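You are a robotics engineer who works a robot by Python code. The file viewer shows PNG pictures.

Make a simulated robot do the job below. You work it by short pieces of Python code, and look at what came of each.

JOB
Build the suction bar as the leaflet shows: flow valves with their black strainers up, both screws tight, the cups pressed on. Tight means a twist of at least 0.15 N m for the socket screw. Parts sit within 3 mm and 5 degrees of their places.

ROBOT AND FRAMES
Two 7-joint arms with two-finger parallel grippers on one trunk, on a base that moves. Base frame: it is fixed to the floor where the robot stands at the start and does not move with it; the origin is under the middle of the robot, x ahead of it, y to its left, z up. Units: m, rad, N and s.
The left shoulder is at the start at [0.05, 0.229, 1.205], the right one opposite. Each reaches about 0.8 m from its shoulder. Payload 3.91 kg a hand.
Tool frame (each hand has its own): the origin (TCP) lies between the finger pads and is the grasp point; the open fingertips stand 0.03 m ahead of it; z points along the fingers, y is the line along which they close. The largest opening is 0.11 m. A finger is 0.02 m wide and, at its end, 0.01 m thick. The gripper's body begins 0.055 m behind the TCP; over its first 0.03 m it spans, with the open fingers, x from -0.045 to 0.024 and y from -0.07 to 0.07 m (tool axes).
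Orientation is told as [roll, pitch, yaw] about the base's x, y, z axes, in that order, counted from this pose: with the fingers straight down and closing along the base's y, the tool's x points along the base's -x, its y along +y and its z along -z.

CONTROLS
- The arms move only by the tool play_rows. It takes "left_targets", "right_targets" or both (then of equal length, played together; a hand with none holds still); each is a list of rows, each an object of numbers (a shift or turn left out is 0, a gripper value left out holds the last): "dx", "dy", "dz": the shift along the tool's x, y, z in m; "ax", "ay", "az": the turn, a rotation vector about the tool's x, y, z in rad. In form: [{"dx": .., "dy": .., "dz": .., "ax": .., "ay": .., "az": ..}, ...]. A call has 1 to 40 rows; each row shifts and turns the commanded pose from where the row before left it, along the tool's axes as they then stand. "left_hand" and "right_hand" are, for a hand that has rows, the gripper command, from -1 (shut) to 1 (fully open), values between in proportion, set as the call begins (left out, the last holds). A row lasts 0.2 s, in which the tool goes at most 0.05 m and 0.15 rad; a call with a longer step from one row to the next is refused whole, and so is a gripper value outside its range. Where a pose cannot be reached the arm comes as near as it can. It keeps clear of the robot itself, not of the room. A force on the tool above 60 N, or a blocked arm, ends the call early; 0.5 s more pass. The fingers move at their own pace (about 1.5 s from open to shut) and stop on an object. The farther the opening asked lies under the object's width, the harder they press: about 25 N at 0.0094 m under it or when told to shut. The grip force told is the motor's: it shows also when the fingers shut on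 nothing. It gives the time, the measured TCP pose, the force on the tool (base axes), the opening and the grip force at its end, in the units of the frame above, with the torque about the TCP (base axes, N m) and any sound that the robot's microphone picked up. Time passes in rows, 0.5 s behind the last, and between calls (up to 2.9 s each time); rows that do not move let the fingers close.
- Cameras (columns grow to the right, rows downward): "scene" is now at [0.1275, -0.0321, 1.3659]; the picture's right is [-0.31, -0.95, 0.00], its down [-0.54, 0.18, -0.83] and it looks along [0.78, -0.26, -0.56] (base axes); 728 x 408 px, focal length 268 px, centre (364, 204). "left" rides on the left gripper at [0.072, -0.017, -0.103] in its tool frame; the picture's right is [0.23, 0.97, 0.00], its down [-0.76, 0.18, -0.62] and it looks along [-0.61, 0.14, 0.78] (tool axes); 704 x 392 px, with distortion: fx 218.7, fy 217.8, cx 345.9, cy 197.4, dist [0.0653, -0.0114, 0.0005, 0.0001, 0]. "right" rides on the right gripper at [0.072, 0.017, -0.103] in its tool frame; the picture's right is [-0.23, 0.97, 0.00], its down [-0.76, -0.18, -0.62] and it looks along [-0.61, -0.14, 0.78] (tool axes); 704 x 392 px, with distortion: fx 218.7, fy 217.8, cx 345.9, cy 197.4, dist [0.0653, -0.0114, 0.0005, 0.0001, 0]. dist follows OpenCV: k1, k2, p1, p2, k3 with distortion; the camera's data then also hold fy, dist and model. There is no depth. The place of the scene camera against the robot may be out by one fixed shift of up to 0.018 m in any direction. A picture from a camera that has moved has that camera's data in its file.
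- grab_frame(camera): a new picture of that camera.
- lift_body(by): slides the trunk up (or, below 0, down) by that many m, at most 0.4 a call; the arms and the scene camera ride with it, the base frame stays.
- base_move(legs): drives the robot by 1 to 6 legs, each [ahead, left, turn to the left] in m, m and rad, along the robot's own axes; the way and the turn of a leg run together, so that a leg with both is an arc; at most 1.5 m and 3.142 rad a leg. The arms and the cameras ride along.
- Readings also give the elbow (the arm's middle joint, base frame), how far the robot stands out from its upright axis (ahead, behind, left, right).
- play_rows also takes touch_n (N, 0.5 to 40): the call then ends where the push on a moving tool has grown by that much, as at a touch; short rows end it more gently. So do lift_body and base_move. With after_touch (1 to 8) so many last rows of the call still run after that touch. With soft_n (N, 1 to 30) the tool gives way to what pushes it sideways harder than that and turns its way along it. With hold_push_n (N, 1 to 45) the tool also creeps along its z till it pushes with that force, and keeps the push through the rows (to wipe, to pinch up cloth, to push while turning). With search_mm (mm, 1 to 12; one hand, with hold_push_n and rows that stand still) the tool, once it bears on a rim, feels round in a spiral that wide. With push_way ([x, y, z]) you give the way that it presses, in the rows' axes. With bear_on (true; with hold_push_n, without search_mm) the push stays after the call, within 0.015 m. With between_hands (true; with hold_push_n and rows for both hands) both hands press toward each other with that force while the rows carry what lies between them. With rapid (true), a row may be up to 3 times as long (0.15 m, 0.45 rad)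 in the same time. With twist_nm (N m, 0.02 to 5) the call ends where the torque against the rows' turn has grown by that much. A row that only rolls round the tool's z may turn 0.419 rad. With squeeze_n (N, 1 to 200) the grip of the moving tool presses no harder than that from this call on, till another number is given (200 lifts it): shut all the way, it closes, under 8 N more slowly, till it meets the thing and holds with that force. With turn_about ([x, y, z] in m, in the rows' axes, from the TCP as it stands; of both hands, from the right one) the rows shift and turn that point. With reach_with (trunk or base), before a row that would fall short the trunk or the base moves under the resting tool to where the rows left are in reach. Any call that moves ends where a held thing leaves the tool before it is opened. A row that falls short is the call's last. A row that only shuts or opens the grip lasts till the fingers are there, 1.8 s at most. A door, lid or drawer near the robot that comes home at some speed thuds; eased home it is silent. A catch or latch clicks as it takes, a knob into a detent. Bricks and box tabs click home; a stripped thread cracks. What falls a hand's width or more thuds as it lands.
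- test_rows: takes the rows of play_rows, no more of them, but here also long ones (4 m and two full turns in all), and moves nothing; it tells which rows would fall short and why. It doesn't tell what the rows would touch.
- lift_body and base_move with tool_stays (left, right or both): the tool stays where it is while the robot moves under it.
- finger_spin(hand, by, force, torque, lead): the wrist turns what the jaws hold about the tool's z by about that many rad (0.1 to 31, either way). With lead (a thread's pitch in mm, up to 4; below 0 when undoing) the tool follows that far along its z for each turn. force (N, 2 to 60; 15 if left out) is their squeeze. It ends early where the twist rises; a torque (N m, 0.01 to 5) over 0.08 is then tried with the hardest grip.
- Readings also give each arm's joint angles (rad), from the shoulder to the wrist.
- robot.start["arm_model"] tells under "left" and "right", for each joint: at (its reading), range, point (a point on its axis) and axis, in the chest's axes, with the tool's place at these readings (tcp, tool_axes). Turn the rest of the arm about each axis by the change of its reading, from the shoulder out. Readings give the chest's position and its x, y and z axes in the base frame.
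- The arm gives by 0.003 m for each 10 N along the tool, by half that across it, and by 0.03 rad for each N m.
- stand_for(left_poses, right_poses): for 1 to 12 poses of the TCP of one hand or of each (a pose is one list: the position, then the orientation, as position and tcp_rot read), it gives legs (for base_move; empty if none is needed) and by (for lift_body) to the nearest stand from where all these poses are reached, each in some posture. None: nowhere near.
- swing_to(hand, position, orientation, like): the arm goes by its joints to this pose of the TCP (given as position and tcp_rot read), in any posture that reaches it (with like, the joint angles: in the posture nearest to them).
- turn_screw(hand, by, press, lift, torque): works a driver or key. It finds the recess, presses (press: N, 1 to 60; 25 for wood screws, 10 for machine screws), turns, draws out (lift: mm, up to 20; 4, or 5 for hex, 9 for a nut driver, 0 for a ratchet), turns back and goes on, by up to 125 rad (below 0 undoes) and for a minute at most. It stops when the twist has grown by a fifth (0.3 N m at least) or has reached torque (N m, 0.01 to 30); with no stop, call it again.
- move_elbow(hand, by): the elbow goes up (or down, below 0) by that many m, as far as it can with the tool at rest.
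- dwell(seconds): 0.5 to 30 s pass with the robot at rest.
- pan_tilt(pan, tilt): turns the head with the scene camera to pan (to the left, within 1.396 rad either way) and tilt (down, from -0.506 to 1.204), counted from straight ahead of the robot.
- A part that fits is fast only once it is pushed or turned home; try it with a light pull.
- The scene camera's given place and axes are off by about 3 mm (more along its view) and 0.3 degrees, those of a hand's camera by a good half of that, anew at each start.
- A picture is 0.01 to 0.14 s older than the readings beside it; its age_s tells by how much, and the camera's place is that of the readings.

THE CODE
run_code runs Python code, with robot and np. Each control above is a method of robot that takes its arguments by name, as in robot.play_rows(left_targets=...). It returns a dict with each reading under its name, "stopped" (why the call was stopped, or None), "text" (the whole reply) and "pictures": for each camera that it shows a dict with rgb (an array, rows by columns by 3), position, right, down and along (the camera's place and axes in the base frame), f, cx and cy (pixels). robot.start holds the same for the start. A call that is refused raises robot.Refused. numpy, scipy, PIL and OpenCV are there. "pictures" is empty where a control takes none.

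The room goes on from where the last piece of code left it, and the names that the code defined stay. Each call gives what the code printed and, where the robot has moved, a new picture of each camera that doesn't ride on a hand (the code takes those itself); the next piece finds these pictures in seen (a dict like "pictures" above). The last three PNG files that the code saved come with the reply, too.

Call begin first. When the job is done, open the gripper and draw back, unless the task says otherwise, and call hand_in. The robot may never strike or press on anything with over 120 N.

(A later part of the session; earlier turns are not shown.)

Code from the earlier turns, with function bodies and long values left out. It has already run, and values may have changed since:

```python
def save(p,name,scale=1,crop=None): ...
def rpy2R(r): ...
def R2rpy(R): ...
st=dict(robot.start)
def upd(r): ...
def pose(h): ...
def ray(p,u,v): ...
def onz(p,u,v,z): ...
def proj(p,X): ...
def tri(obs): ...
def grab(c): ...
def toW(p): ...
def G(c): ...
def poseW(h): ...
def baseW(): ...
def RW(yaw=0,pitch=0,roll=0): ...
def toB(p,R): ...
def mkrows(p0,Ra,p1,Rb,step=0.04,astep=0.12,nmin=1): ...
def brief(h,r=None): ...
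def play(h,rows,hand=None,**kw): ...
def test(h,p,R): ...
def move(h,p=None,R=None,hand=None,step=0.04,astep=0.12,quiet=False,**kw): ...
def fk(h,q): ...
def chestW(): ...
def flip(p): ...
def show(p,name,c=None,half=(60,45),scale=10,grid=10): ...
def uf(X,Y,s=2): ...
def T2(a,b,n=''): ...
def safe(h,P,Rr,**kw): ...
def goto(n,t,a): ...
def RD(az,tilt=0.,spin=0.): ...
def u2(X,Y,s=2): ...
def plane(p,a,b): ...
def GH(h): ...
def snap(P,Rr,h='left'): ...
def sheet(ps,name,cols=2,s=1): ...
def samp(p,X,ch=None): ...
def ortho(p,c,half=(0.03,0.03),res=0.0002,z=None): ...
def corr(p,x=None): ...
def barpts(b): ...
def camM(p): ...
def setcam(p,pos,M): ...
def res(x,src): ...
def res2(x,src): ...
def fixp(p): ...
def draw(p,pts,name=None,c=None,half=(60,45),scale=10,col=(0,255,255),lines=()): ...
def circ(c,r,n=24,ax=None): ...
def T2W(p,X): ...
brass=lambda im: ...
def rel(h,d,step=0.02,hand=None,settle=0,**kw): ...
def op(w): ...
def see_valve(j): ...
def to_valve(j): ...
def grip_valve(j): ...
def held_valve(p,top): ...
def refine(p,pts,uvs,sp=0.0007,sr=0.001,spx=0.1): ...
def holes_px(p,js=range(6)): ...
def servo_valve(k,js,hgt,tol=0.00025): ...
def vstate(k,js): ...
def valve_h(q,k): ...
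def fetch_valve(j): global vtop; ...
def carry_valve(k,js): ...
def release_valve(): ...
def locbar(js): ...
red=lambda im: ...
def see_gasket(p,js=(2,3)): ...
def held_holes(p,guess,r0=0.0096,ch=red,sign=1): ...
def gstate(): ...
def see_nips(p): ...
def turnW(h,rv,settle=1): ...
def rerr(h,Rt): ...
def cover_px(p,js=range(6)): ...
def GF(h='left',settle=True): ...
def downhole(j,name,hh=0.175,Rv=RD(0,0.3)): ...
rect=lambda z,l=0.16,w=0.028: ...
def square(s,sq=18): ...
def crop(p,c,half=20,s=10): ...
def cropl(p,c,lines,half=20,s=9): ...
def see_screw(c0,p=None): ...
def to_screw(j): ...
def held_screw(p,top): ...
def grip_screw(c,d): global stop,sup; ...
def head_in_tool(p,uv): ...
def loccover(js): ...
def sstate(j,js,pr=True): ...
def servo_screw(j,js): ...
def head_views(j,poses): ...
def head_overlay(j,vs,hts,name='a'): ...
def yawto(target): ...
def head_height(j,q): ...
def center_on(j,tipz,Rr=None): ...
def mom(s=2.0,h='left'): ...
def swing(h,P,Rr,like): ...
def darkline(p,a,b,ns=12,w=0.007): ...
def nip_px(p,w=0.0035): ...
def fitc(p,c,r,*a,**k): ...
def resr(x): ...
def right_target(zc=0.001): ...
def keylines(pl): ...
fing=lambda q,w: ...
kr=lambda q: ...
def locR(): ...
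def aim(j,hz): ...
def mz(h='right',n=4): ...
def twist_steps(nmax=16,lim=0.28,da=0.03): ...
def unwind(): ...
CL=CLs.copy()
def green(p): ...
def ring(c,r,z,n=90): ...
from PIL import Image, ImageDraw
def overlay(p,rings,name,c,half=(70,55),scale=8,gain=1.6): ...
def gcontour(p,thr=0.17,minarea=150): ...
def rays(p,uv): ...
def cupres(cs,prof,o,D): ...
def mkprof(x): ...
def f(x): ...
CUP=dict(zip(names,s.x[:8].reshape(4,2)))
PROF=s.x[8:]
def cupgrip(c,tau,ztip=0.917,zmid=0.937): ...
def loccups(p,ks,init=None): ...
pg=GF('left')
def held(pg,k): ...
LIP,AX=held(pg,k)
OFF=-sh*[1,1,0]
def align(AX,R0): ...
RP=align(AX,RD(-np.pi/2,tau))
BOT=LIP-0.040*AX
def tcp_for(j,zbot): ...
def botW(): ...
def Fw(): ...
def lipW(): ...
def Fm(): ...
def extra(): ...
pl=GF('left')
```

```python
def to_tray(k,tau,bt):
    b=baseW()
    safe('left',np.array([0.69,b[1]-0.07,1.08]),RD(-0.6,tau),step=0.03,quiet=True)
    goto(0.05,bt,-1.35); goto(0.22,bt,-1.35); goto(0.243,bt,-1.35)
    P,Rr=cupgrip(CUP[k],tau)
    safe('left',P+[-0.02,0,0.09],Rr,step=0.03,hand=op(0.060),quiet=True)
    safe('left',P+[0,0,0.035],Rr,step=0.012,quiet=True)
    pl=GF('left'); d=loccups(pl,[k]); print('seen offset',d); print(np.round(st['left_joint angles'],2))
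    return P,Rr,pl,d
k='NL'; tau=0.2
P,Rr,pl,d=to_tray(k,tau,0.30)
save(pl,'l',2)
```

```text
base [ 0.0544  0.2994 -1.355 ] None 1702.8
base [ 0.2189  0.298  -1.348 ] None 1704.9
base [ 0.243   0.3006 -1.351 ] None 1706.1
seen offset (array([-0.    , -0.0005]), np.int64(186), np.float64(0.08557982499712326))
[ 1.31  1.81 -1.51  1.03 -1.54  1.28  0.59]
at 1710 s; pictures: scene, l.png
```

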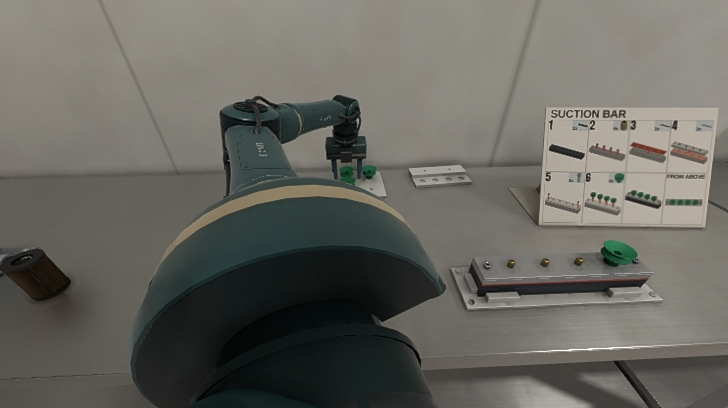

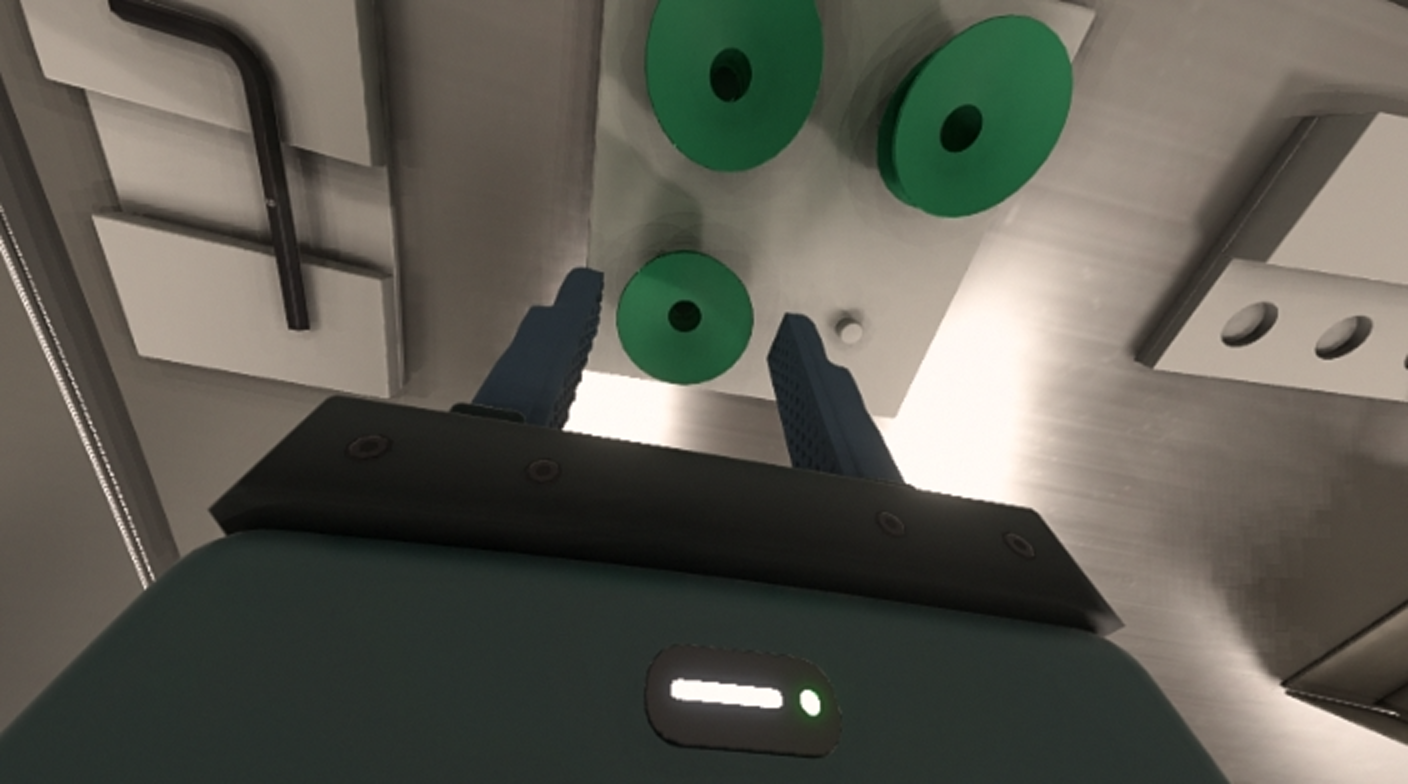

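```python
def pick(k,P,Rr):
    global LIP,AX,pg
    safe('left',P+[0.0012,0,0.0],Rr,step=0.004,touch_n=3)
    assert st['stopped'] is None
    pl=GF('left'); l,_=held(pl,k); print('before closing',l)
    if abs(l[1])>0.0012:
        rel('left',poseW('left')[1]@np.array([0,l[1],0]))
    play('left',[{}]*6,hand=-1,squeeze_n=10)
    play('left',[{}]*4,hand=-1,squeeze_n=200); brief('left')
    pg=GF('left'); LIP,AX=held(pg,k); print(LIP,AX)
    rel('left',[0,0,0.014],step=0.002); brief('left')
    rel('left',[0,0,0.065],step=0.008); brief('left')
    return GF('left')
pl=pick(k,P,Rr)
a=overlay(pg,[ring(CUP[k],PROF[0],PROF[1])],None,(345,170),half=(60,55),scale=6); b=overlay(pl,[],None,(345,170),half=(60,55),scale=6)
Image.fromarray(np.hstack([np.array(a),np.array(b)])).save('o1.png')
```

```text
left p [1.0662 0.2782 0.9458] rpy [-0.006  0.198 -3.137] F [-0.2 -0.5  0.2] M [0. 0. 0.] open 0.0597 grip 0.0 | stop: None
before closing [0.0002 0.0001 0.0021]
left p [1.0651 0.2779 0.9459] rpy [ 0.     0.199 -3.136] F [-0.4 -0.3 -0.1] M [-0.    0.01  0.  ] open 0.0485 grip 23.6 | stop: None
[0.0005 0.0002 0.0017] [ 0.1984 -0.0002 -0.9801]
left p [1.0651 0.2781 0.9599] rpy [ 0.     0.199 -3.136] F [ 0.7 -0.7 -0.1] M [ 0.   -0.03 -0.03] open 0.0485 grip 24.1 | stop: None
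left p [1.0644 0.2785 1.0256] rpy [ 0.     0.199 -3.136] F [-0.1  0.4 -0.9] M [0.06 0.04 0.02] open 0.0485 grip 23.3 | stop: None
at 1721 s; pictures: scene, o1.png
```

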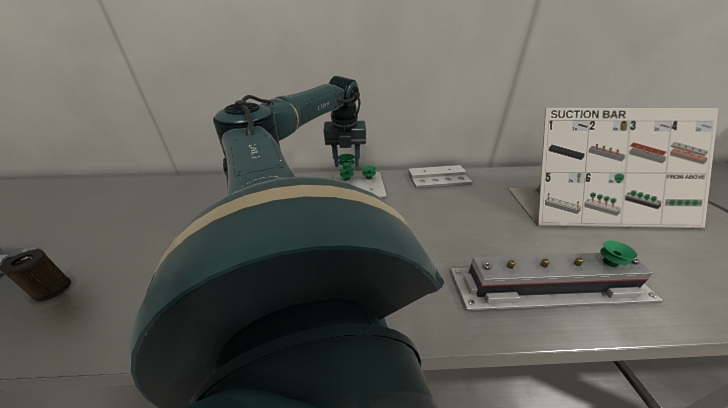

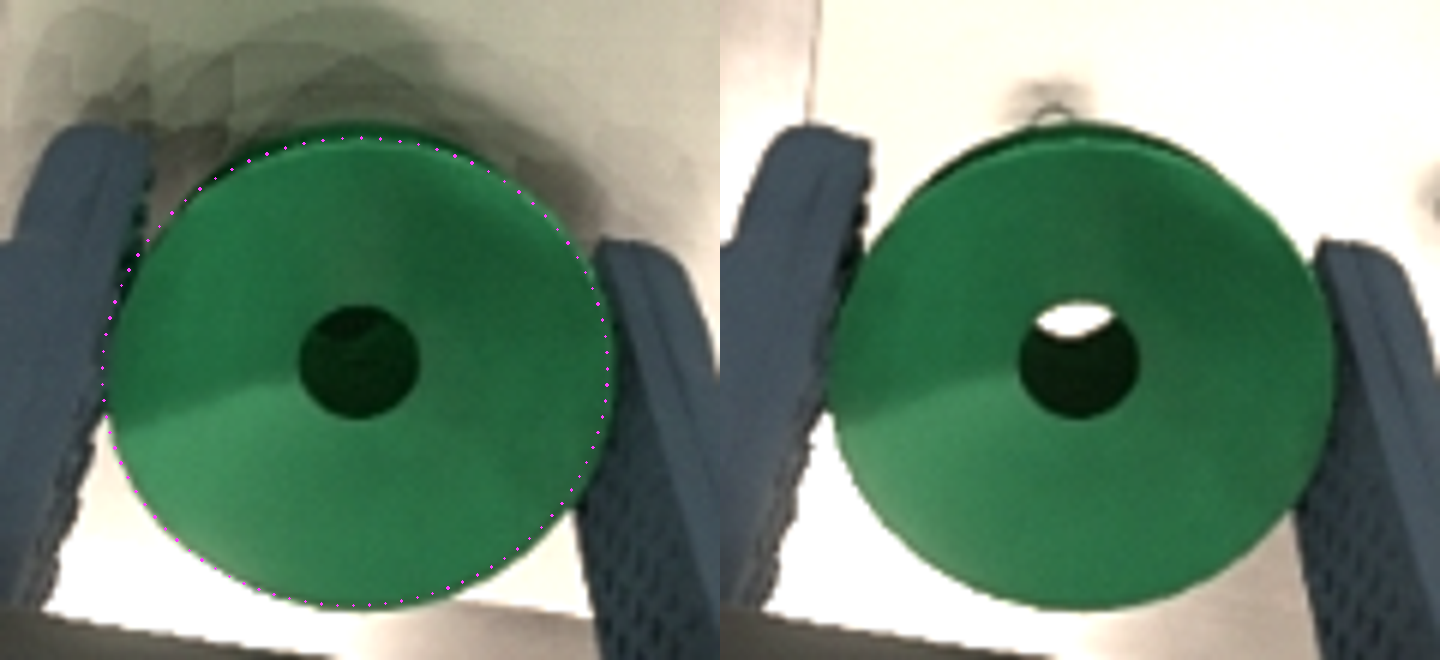

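```python
HCUP=0.0353
def to_bar(j,tau):
    global RP,BOT,OFF
    b=baseW()
    safe('left',np.array([0.88,b[1]-0.07,1.08]),RD(-0.6,tau),step=0.015,astep=0.06,quiet=True)
    goto(0.05,b[1],-1.35); goto(0.05,CL[j][1]+0.15,-1.35)
    RP=align(AX,RD(-np.pi/2,tau)); BOT=LIP-HCUP*AX
    P0=np.r_[CL[j][:2],0]-RP@BOT
    safe('left',np.r_[P0[0],P0[1]+0.062,1.055],RP,step=0.012,astep=0.06,quiet=True)
    print(np.round(st['left_joint angles'],2))
    sh=[]
    for dt in (0,-0.008,-0.008,-0.008):
        if dt: rel('left',[0,dt,0],step=0.004)
        q=loccover([j]); print(q['n'],q['shift'][:3])
        if q['n']: sh.append(q['shift'][:3])
    OFF=-np.mean(sh,0)*[1,1,0]; print('OFF',OFF)
    safe('left',tcp_for(j,1.010),RP,step=0.008,quiet=True)
    safe('left',tcp_for(j,0.990),RP,step=0.004,quiet=True)
    safe('left',tcp_for(j,0.980),RP,step=0.003)
    pl=GF('left'); print('neck at',T2W(pl,BOT)[0],'nipple',CL[j]+OFF)
    return pl
pl=to_bar(3,tau); save(pl,'l',2)
```

```text
base [ 0.0558  0.3053 -1.349 ] None 1726.8
base [ 0.0443 -0.0098 -1.353 ] None 1729.2
[ 1.47  2.12 -1.35  1.8  -1.39  1.52 -0.52]
[3] [-0.0003  0.0005 -0.    ]
[3] [ 0.0001  0.0005 -0.    ]
[3] [-0.0001  0.0007  0.    ]
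[3] [-0.0003  0.0003  0.    ]
OFF [ 0.0002 -0.0005 -0.    ]
left p [ 0.6831 -0.1641  1.0162] rpy [0.003 0.208 1.573] F [ 0.9 -1.7  0.9] M [-0.01 -0.    0.01] open 0.0485 grip 23.8 | stop: None
neck at [ 0.6831 -0.1656  0.979 ] nipple [ 0.683  -0.1651  0.9756]
at 1743 s; pictures: scene, l.png
```

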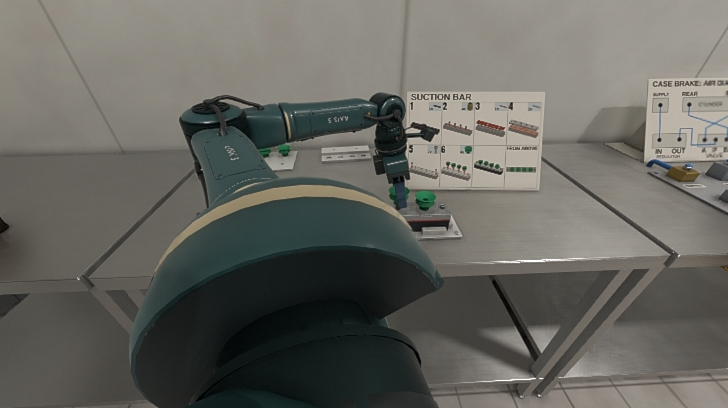

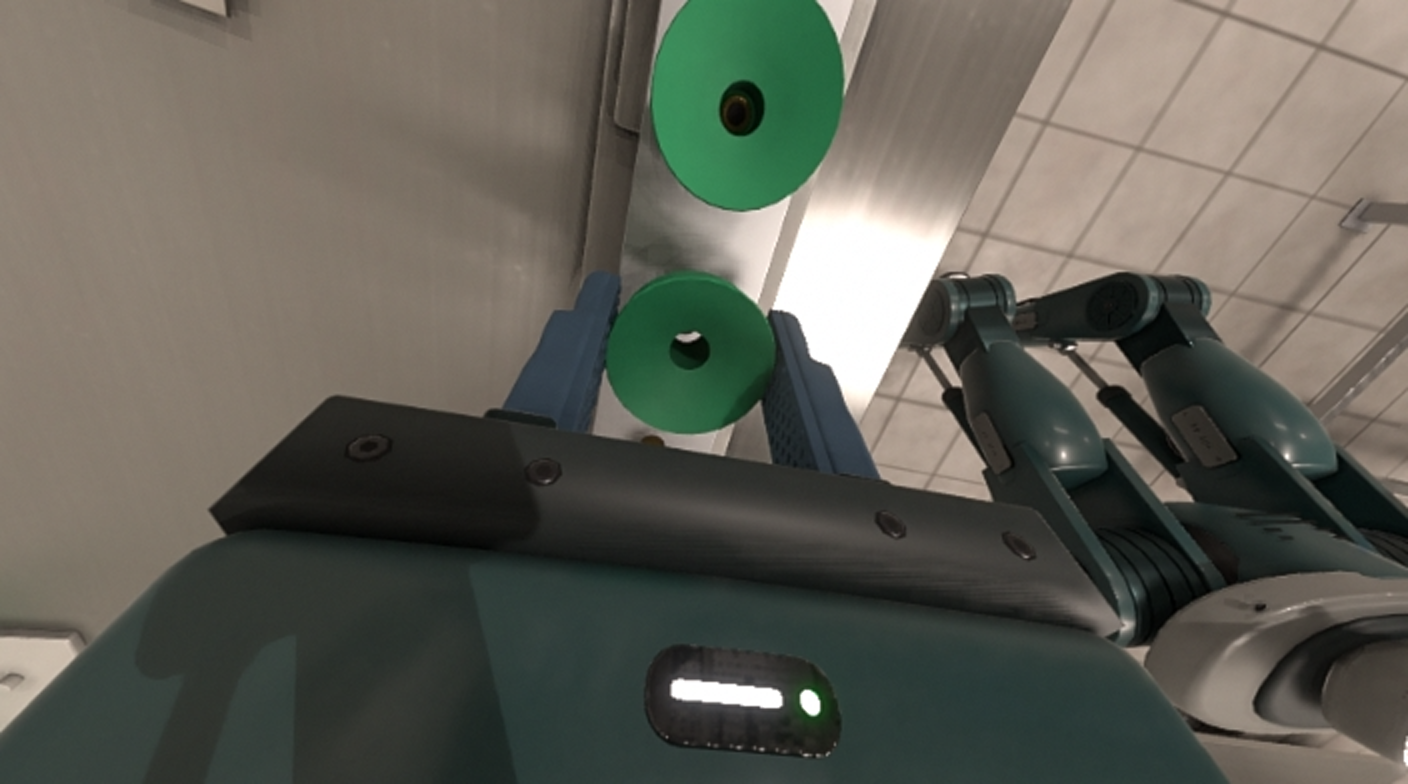

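```python
def press_on(j):
    z=botW()[2]
    rel('left',[0,0,0.9645-z],step=0.001,touch_n=4); print('down',botW(),st['stopped'],extra())
    if st['stopped']: return False
    heard=[]
    for i in range(14):
        rel('left',[0,0,-0.001],step=0.001,settle=3)
        F=Fm(); heard+=extra(); print(i,lipW(),np.round(F,1),st['stopped'],extra())
        if F[2]>9: break
    if not heard: return False
    for i in range(9):
        rel('left',[0,0,0.001],step=0.001,settle=3)
        F=Fm(); print(' up',i,lipW(),np.round(F,1),extra())
        if F[2]<-2.0: break
    ok=F[2]<-2.0
    if ok: rel('left',[0,0,-0.0018],step=0.001,settle=3); print(Fm())
    return ok
ok=press_on(3); print(ok)
pl=GF('left'); save(pl,'l',2)
```

```text
down [ 0.6818 -0.1653  0.964 ] None []
0 [ 0.6823 -0.1644  0.9982] [ 0.2 -0.2 -0.1] None []
1 [ 0.6832 -0.1638  0.9968] [ 0.1  0.3 -0.2] None []
2 [ 0.6833 -0.1639  0.9963] [ 0.3 -0.2  0.9] None ['heard: snap']
3 [ 0.6833 -0.1639  0.9963] [ 0.7 -0.5  3.9] None []
4 [ 0.6833 -0.1639  0.9963] [ 0.8 -0.1  4.6] None []
5 [ 0.6833 -0.1639  0.9963] [0.7 0.7 6.5] None []
6 [ 0.6825 -0.1638  0.9965] [0.9 0.6 8.4] None []
7 [ 0.6825 -0.1638  0.9965] [ 0.5  0.7 10.5] None []
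 up 0 [ 0.6824 -0.1638  0.9965] [0.8 0.5 9.1] []
 up 1 [ 0.6824 -0.1638  0.9965] [0.5 0.4 6.7] []
 up 2 [ 0.6824 -0.1638  0.9965] [0.5 0.  6.8] []
 up 3 [ 0.6825 -0.1638  0.9965] [0.5 0.4 4.4] []
 up 4 [ 0.6825 -0.1638  0.9965] [0.5 0.1 2.5] []
 up 5 [ 0.6825 -0.1638  0.9965] [ 0.1 -0.3 -0. ] []
 up 6 [ 0.6825 -0.1638  0.9966] [-0.4  0.5 -2.9] []
[-0.5106  0.5218 -0.27  ]
True
at 1761 s; pictures: scene, l.png
```

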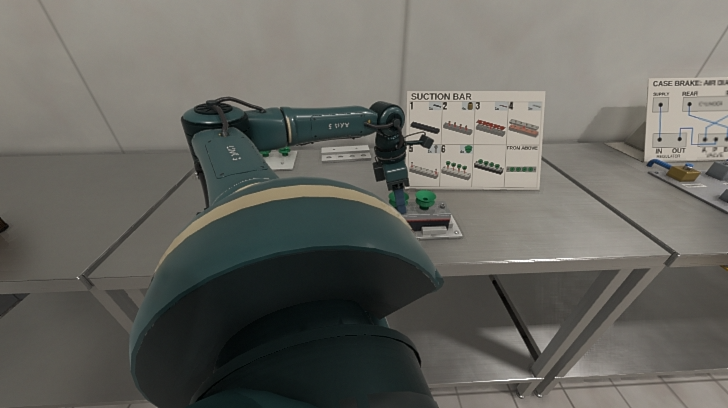

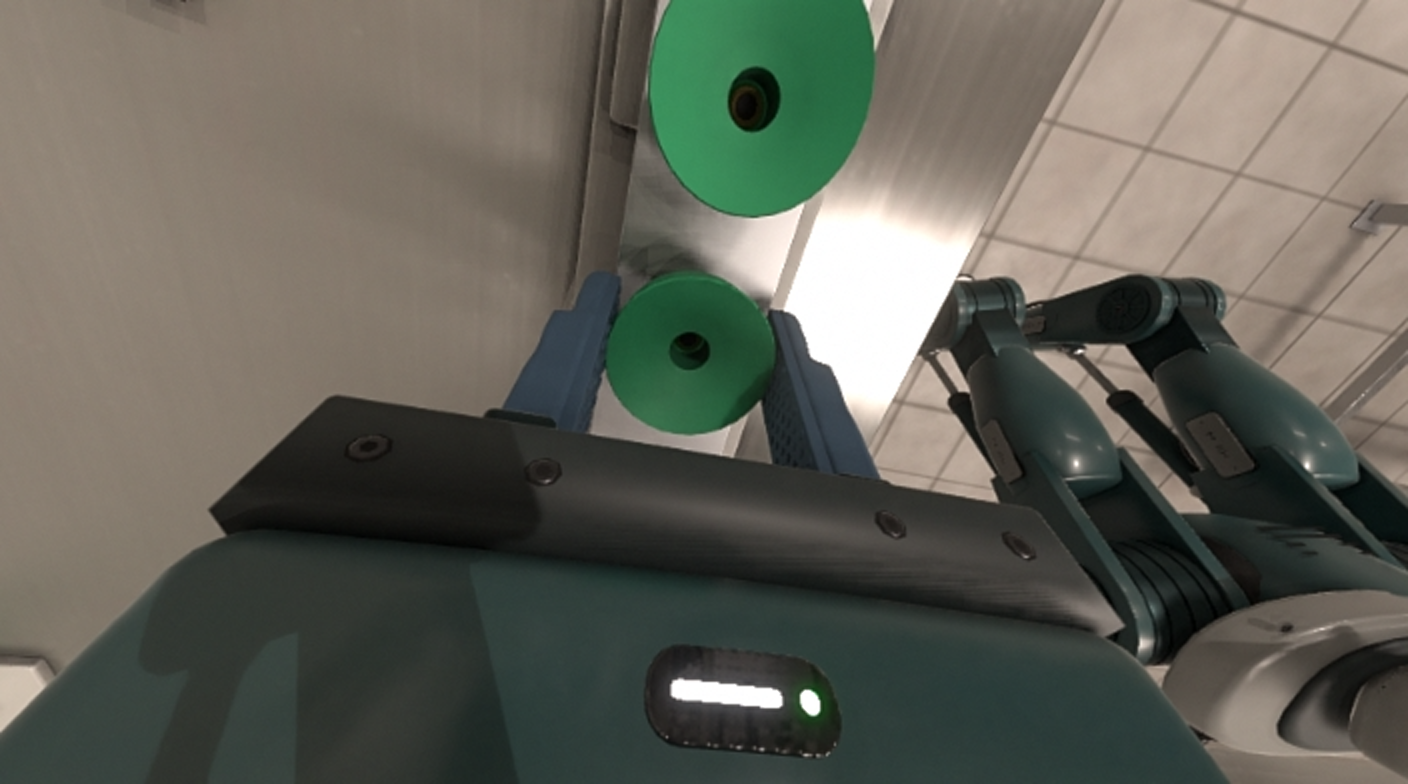

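```python
def release():
    play('left',[{}]*5,hand=op(0.064)); brief('left')
    rel('left',[0,0,0.065],step=0.008)
release()
k='FR'; tau=0.4
P,Rr,pl,d=to_tray(k,tau,0.22)
save(pl,'l',2)
```

```text
left p [ 0.6827 -0.163   0.998 ] rpy [0.002 0.206 1.575] F [ 0.4  0.9 -0.8] M [ 0.02 -0.    0.  ] open 0.0645 grip 0.1 | stop: None
base [ 0.05    0.2146 -1.355 ] None 1769.0
base [ 0.2195  0.2196 -1.357 ] None 1771.0
base [ 0.2432  0.2187 -1.351 ] None 1772.2
seen offset (array([ 0.0002, -0.0006]), np.int64(186), np.float64(0.19752169550867926))
[ 1.3   1.65 -1.54  0.66 -1.52  1.07  0.41]
at 1777 s; pictures: scene, l.png
```

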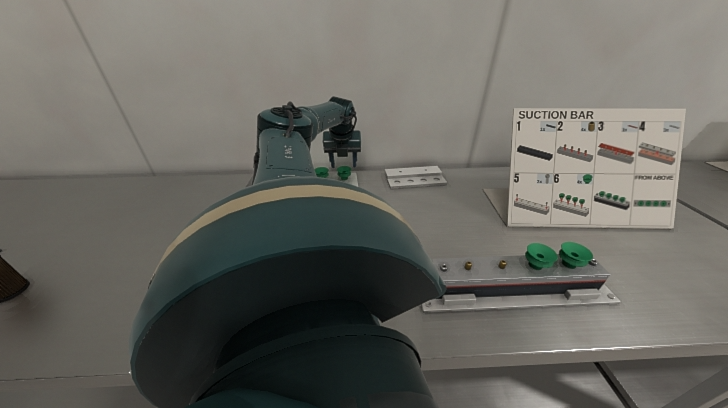

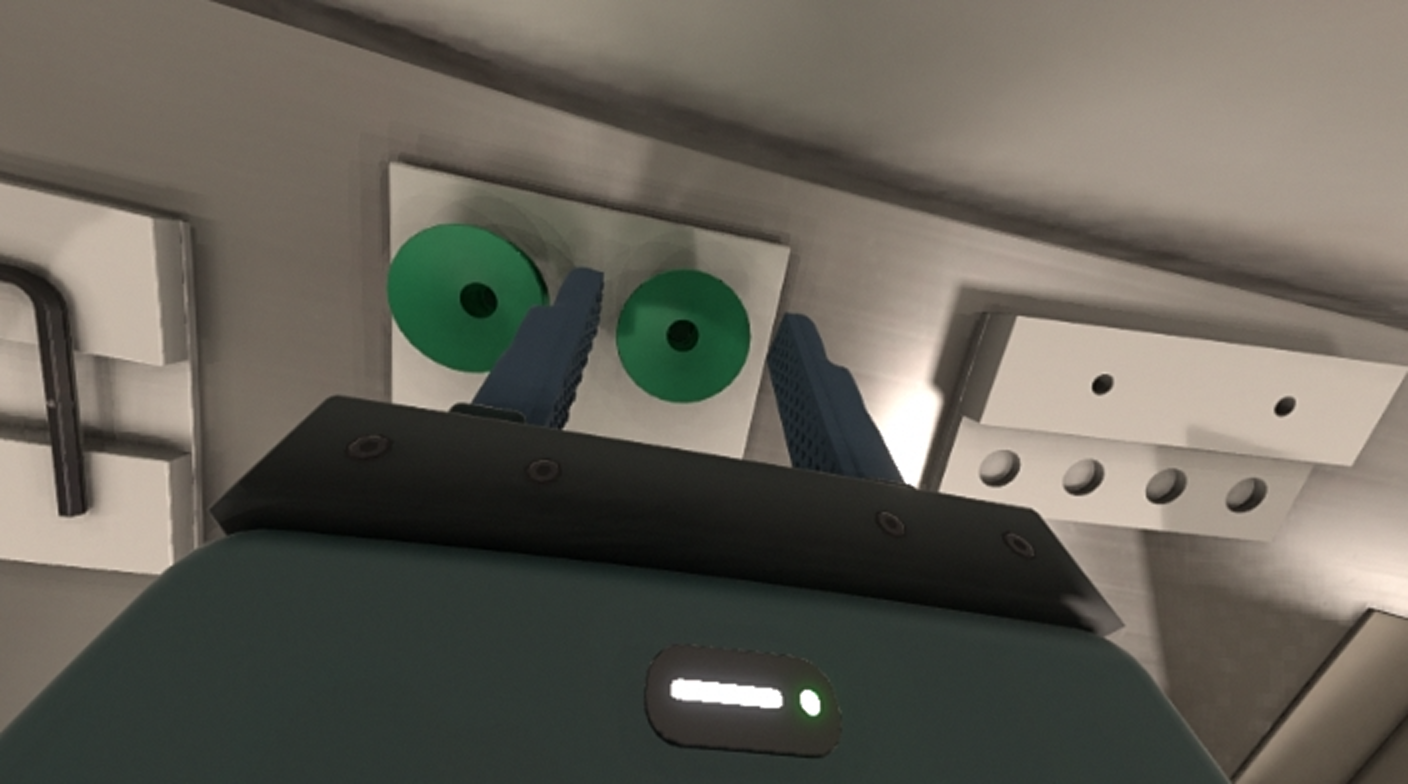

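```python
print(test('left',P+[0.0012,0,0.08],Rr))
pl=pick(k,P,Rr)
a=overlay(pg,[ring(CUP[k],PROF[0],PROF[1])],None,(345,170),half=(60,55),scale=6); b=overlay(pl,[],None,(345,170),half=(60,55),scale=6)
Image.fromarray(np.hstack([np.array(a),np.array(b)])).save('o1.png')
```

```text
every row is in reach
left p [1.1423 0.2083 0.9447] rpy [0.001 0.402 3.138] F [ 0.1 -0.5  0. ] M [-0.02  0.02  0.01] open 0.0595 grip 0.1 | stop: None
before closing [0.0014 0.002  0.0014]
left p [1.1417 0.2057 0.9441] rpy [0.001 0.402 3.138] F [-0.3 -0.2 -0.2] M [-0.01 -0.01  0.01] open 0.0483 grip 23.7 | stop: None
[ 0.0021 -0.0003  0.0005] [ 0.3908  0.     -0.9205]
left p [1.1426 0.2065 0.9579] rpy [-0.001  0.402  3.138] F [ 0.5  0.4 -1.1] M [-0.02  0.02  0.03] open 0.0483 grip 23.9 | stop: None
left p [1.1421 0.2069 1.0228] rpy [0.001 0.402 3.138] F [ 0.1  1.  -0.7] M [-0.01  0.01  0.  ] open 0.0483 grip 24.0 | stop: None
at 1788 s; pictures: scene, o1.png
```

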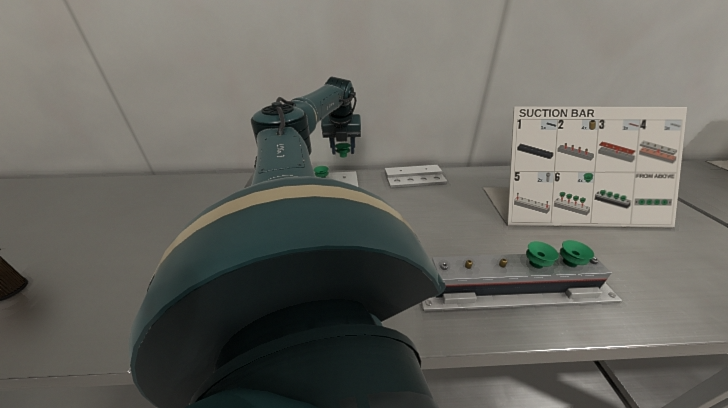

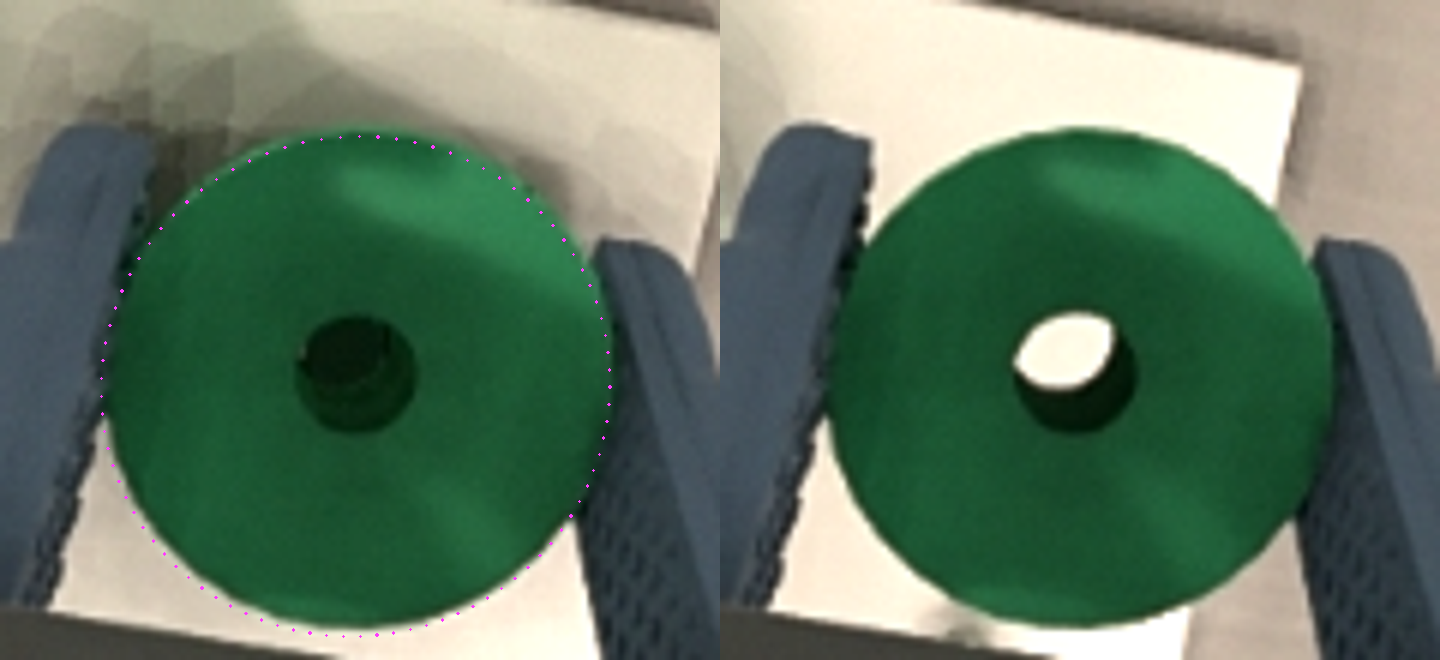

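```python
pl=to_bar(2,tau); save(pl,'l',2)
```

```text
base [ 0.0492  0.2185 -1.354 ] None 1794.6
base [ 0.0528  0.0529 -1.354 ] None 1796.4
[ 1.49  2.24 -1.42  1.85 -1.26  1.31 -0.62]
[2] [-0.0006  0.0008 -0.0001]
[2] [-0.0005  0.0012 -0.0001]
[2] [-0.0007  0.0003  0.    ]
[2] [-0.0009  0.0003  0.    ]
OFF [ 0.0007 -0.0007  0.    ]
left p [ 0.6844 -0.0958  1.0123] rpy [-0.005  0.401  1.568] F [-0.3 -0.3  0. ] M [ 0.03  0.03 -0.04] open 0.0483 grip 23.6 | stop: None
neck at [ 0.6845 -0.1     0.9771] nipple [ 0.6841 -0.0992  0.9756]
at 1810 s; pictures: scene, l.png
```

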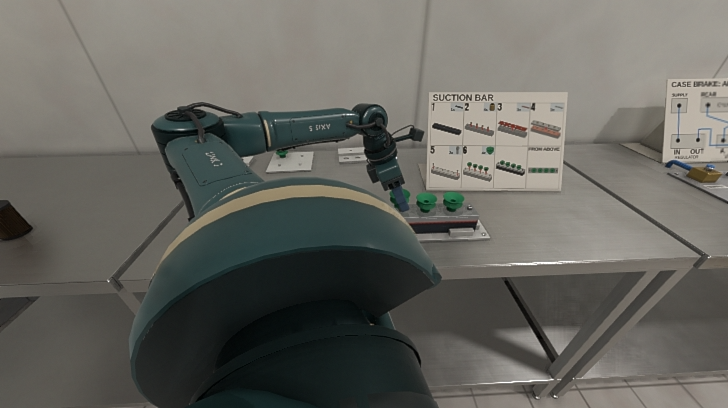

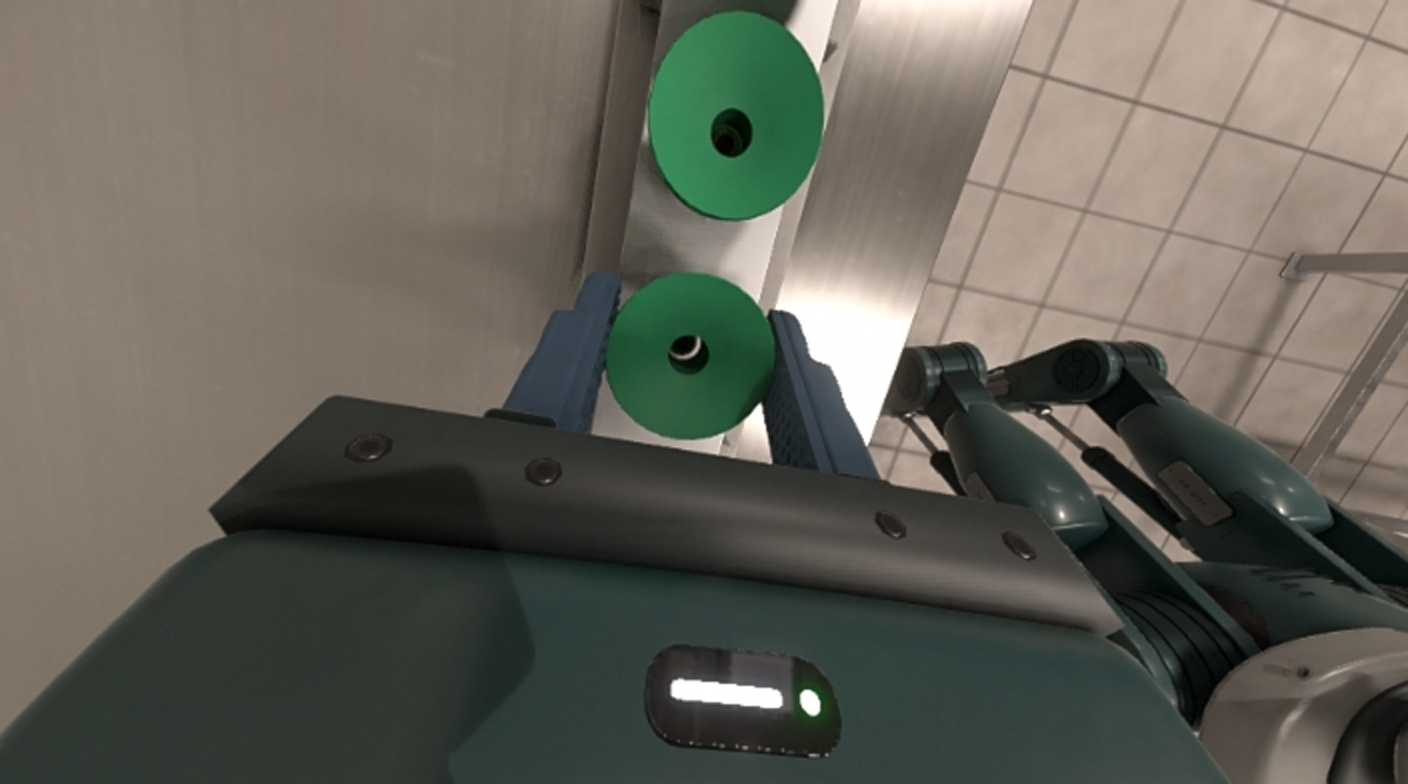

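```python
ok=press_on(2); print(ok)
pl=GF('left'); save(pl,'l',2)
```

```text
down [ 0.6839 -0.0991  0.9645] None []
0 [ 0.6849 -0.0994  0.9987] [ 0.2  0.  -0.4] None []
1 [ 0.6853 -0.0991  0.998 ] [ 0.   0.1 -0.1] None []
2 [ 0.6854 -0.0995  0.998 ] [ 0.9 -1.   2.4] None ['heard: snap']
3 [ 0.6854 -0.0995  0.998 ] [ 1.6 -1.3  4.6] None []
4 [ 0.6854 -0.0995  0.998 ] [ 0.4 -1.6  6.5] None []
5 [ 0.6854 -0.0995  0.9979] [ 1.1 -1.6  8.1] None []
6 [ 0.6854 -0.0995  0.9979] [ 1.  -1.5 10.2] None []
 up 0 [ 0.6854 -0.0995  0.9979] [ 0.7 -1.7  8. ] []
 up 1 [ 0.6854 -0.0995  0.9979] [ 0.4 -1.9  5.9] []
 up 2 [ 0.6854 -0.0995  0.9979] [ 0.4 -1.6  3.9] []
 up 3 [ 0.6855 -0.0994  0.9979] [ 0.7 -2.3  2.4] []
 up 4 [ 0.6855 -0.0994  0.998 ] [ 0.3 -2.8  1. ] []
 up 5 [ 0.6855 -0.0994  0.998 ] [ 0.3 -3.1 -1.4] []
 up 6 [ 0.6855 -0.0994  0.998 ] [ 0.5 -3.  -3.6] []
[ 0.7507 -3.2999  1.03  ]
True
at 1827 s; pictures: scene, l.png
```

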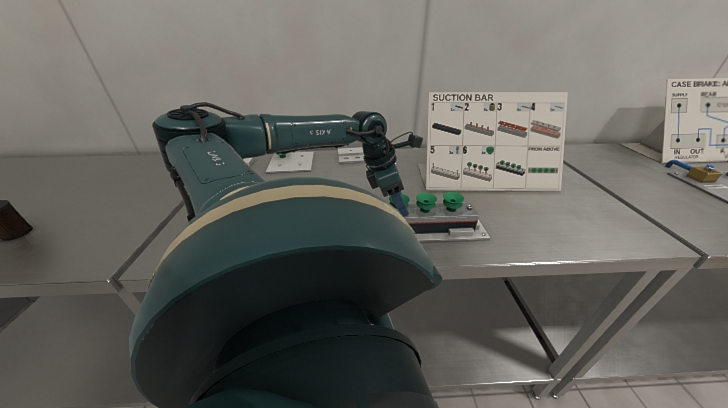

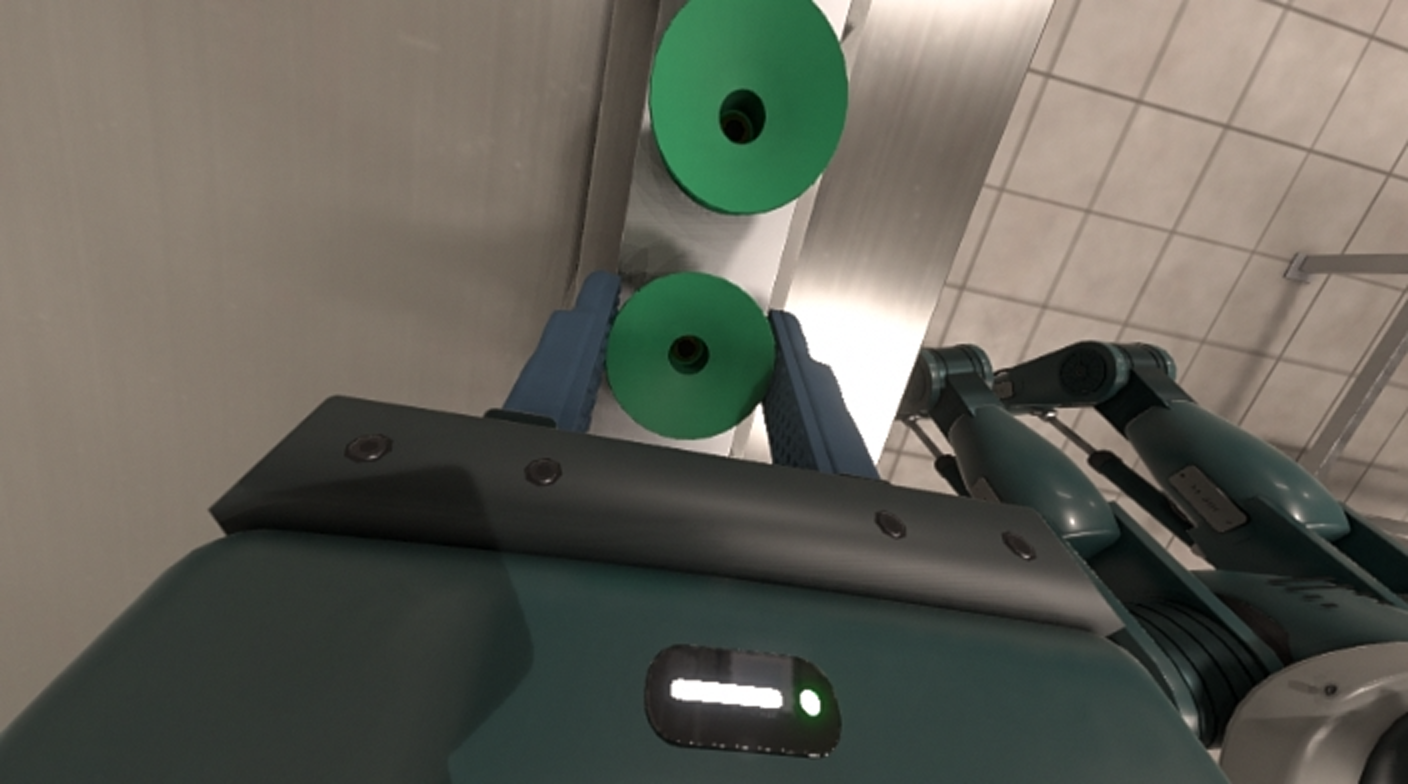

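```python
release()
k='FL'; tau=0.4
P,Rr,pl,d=to_tray(k,tau,0.29)
save(pl,'l',2)
```

```text
left p [ 0.6839 -0.0952  0.9979] rpy [-0.001  0.403  1.572] F [-0.2  1.7  0.3] M [-0.01 -0.03  0.  ] open 0.0643 grip 0.2 | stop: None
base [ 0.0557  0.2886 -1.358 ] None 1834.6
base [ 0.2107  0.2884 -1.358 ] None 1836.7
base [ 0.2491  0.2909 -1.354 ] None 1838.0
seen offset (array([0.0009, 0.0007]), np.int64(187), np.float64(0.15980838594797236))
[ 1.25  1.69 -1.53  0.73 -1.51  1.05  0.44]
at 1843 s; pictures: scene, l.png
```

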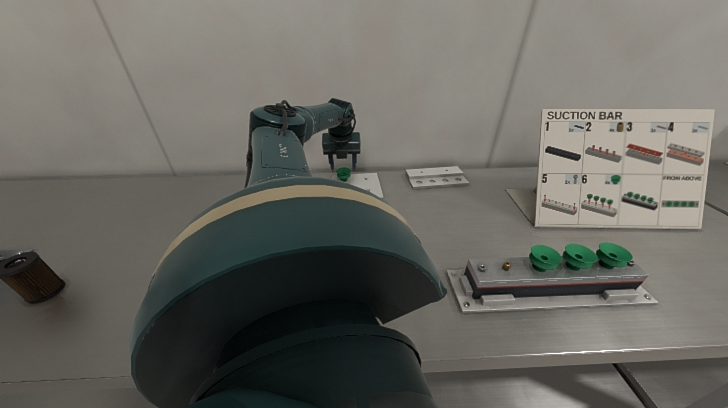

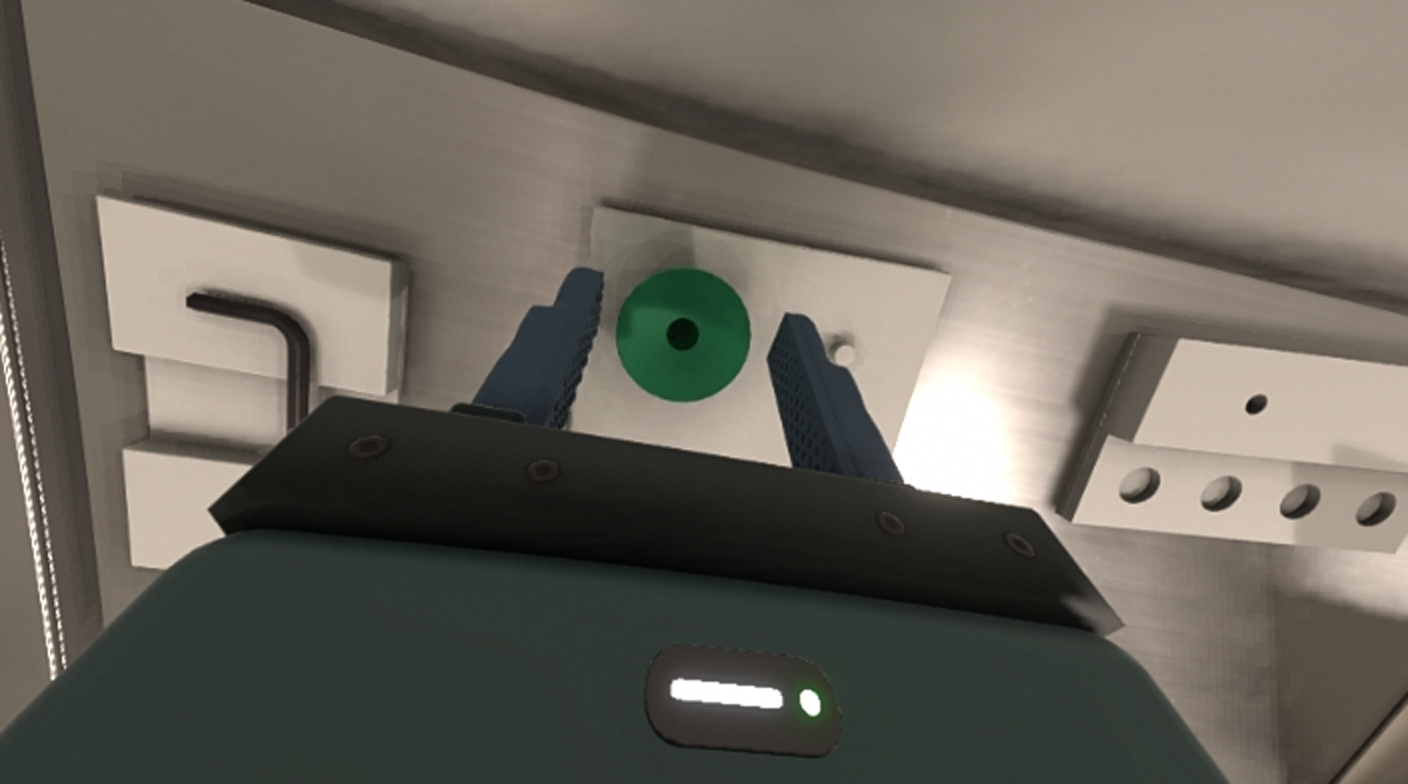

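```python
pl=pick(k,P,Rr)
a=overlay(pg,[ring(CUP[k],PROF[0],PROF[1])],None,(345,170),half=(60,55),scale=6); b=overlay(pl,[],None,(345,170),half=(60,55),scale=6)
Image.fromarray(np.hstack([np.array(a),np.array(b)])).save('o1.png')
assert 0.047<st['left_opening']<0.05
pl=to_bar(1,tau); save(pl,'l',2)
```

```text
left p [1.1376 0.2815 0.9438] rpy [-0.002  0.402 -3.135] F [-0.2 -0.3 -0.9] M [-0.    0.01  0.02] open 0.0594 grip 0.0 | stop: None
before closing [ 0.003  -0.0009  0.001 ]
left p [1.1377 0.2816 0.9442] rpy [-0.002  0.402 -3.135] F [ 0.1 -0.1  0.9] M [-0.01  0.02  0.03] open 0.0483 grip 23.4 | stop: None
[ 0.0029 -0.0002  0.0012] [ 0.3903 -0.0018 -0.9207]
left p [1.1381 0.2811 0.9576] rpy [-0.002  0.402 -3.135] F [ 0.6 -0.1 -0.5] M [-0.03  0.01  0.04] open 0.0483 grip 24.2 | stop: None
left p [1.1382 0.2817 1.0219] rpy [-0.002  0.402 -3.135] F [ 0.2 -0.   0.4] M [ 0.03 -0.01  0.  ] open 0.0483 grip 24.4 | stop: None
base [ 0.0486  0.29   -1.355 ] None 1860.8
base [ 0.0464  0.1197 -1.354 ] None 1862.5
[ 1.56  2.22 -1.45  1.83 -1.31  1.34 -0.62]
[1] [-0.0017  0.0004 -0.    ]
[1] [-0.0002  0.0006 -0.0001]
[1] [-0.0004  0.0008 -0.0001]
[1] [-0.0005  0.0002  0.    ]
OFF [ 0.0007 -0.0005  0.    ]
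left p [ 0.6858 -0.0298  1.0133] rpy [0.    0.4   1.576] F [-0.3 -0.  -0.2] M [-0.03  0.01  0.01] open 0.0483 grip 23.8 | stop: None
neck at [ 0.6858 -0.0334  0.9782] nipple [ 0.6848 -0.0331  0.9756]
at 1876 s; pictures: scene, o1.png, l.png
```

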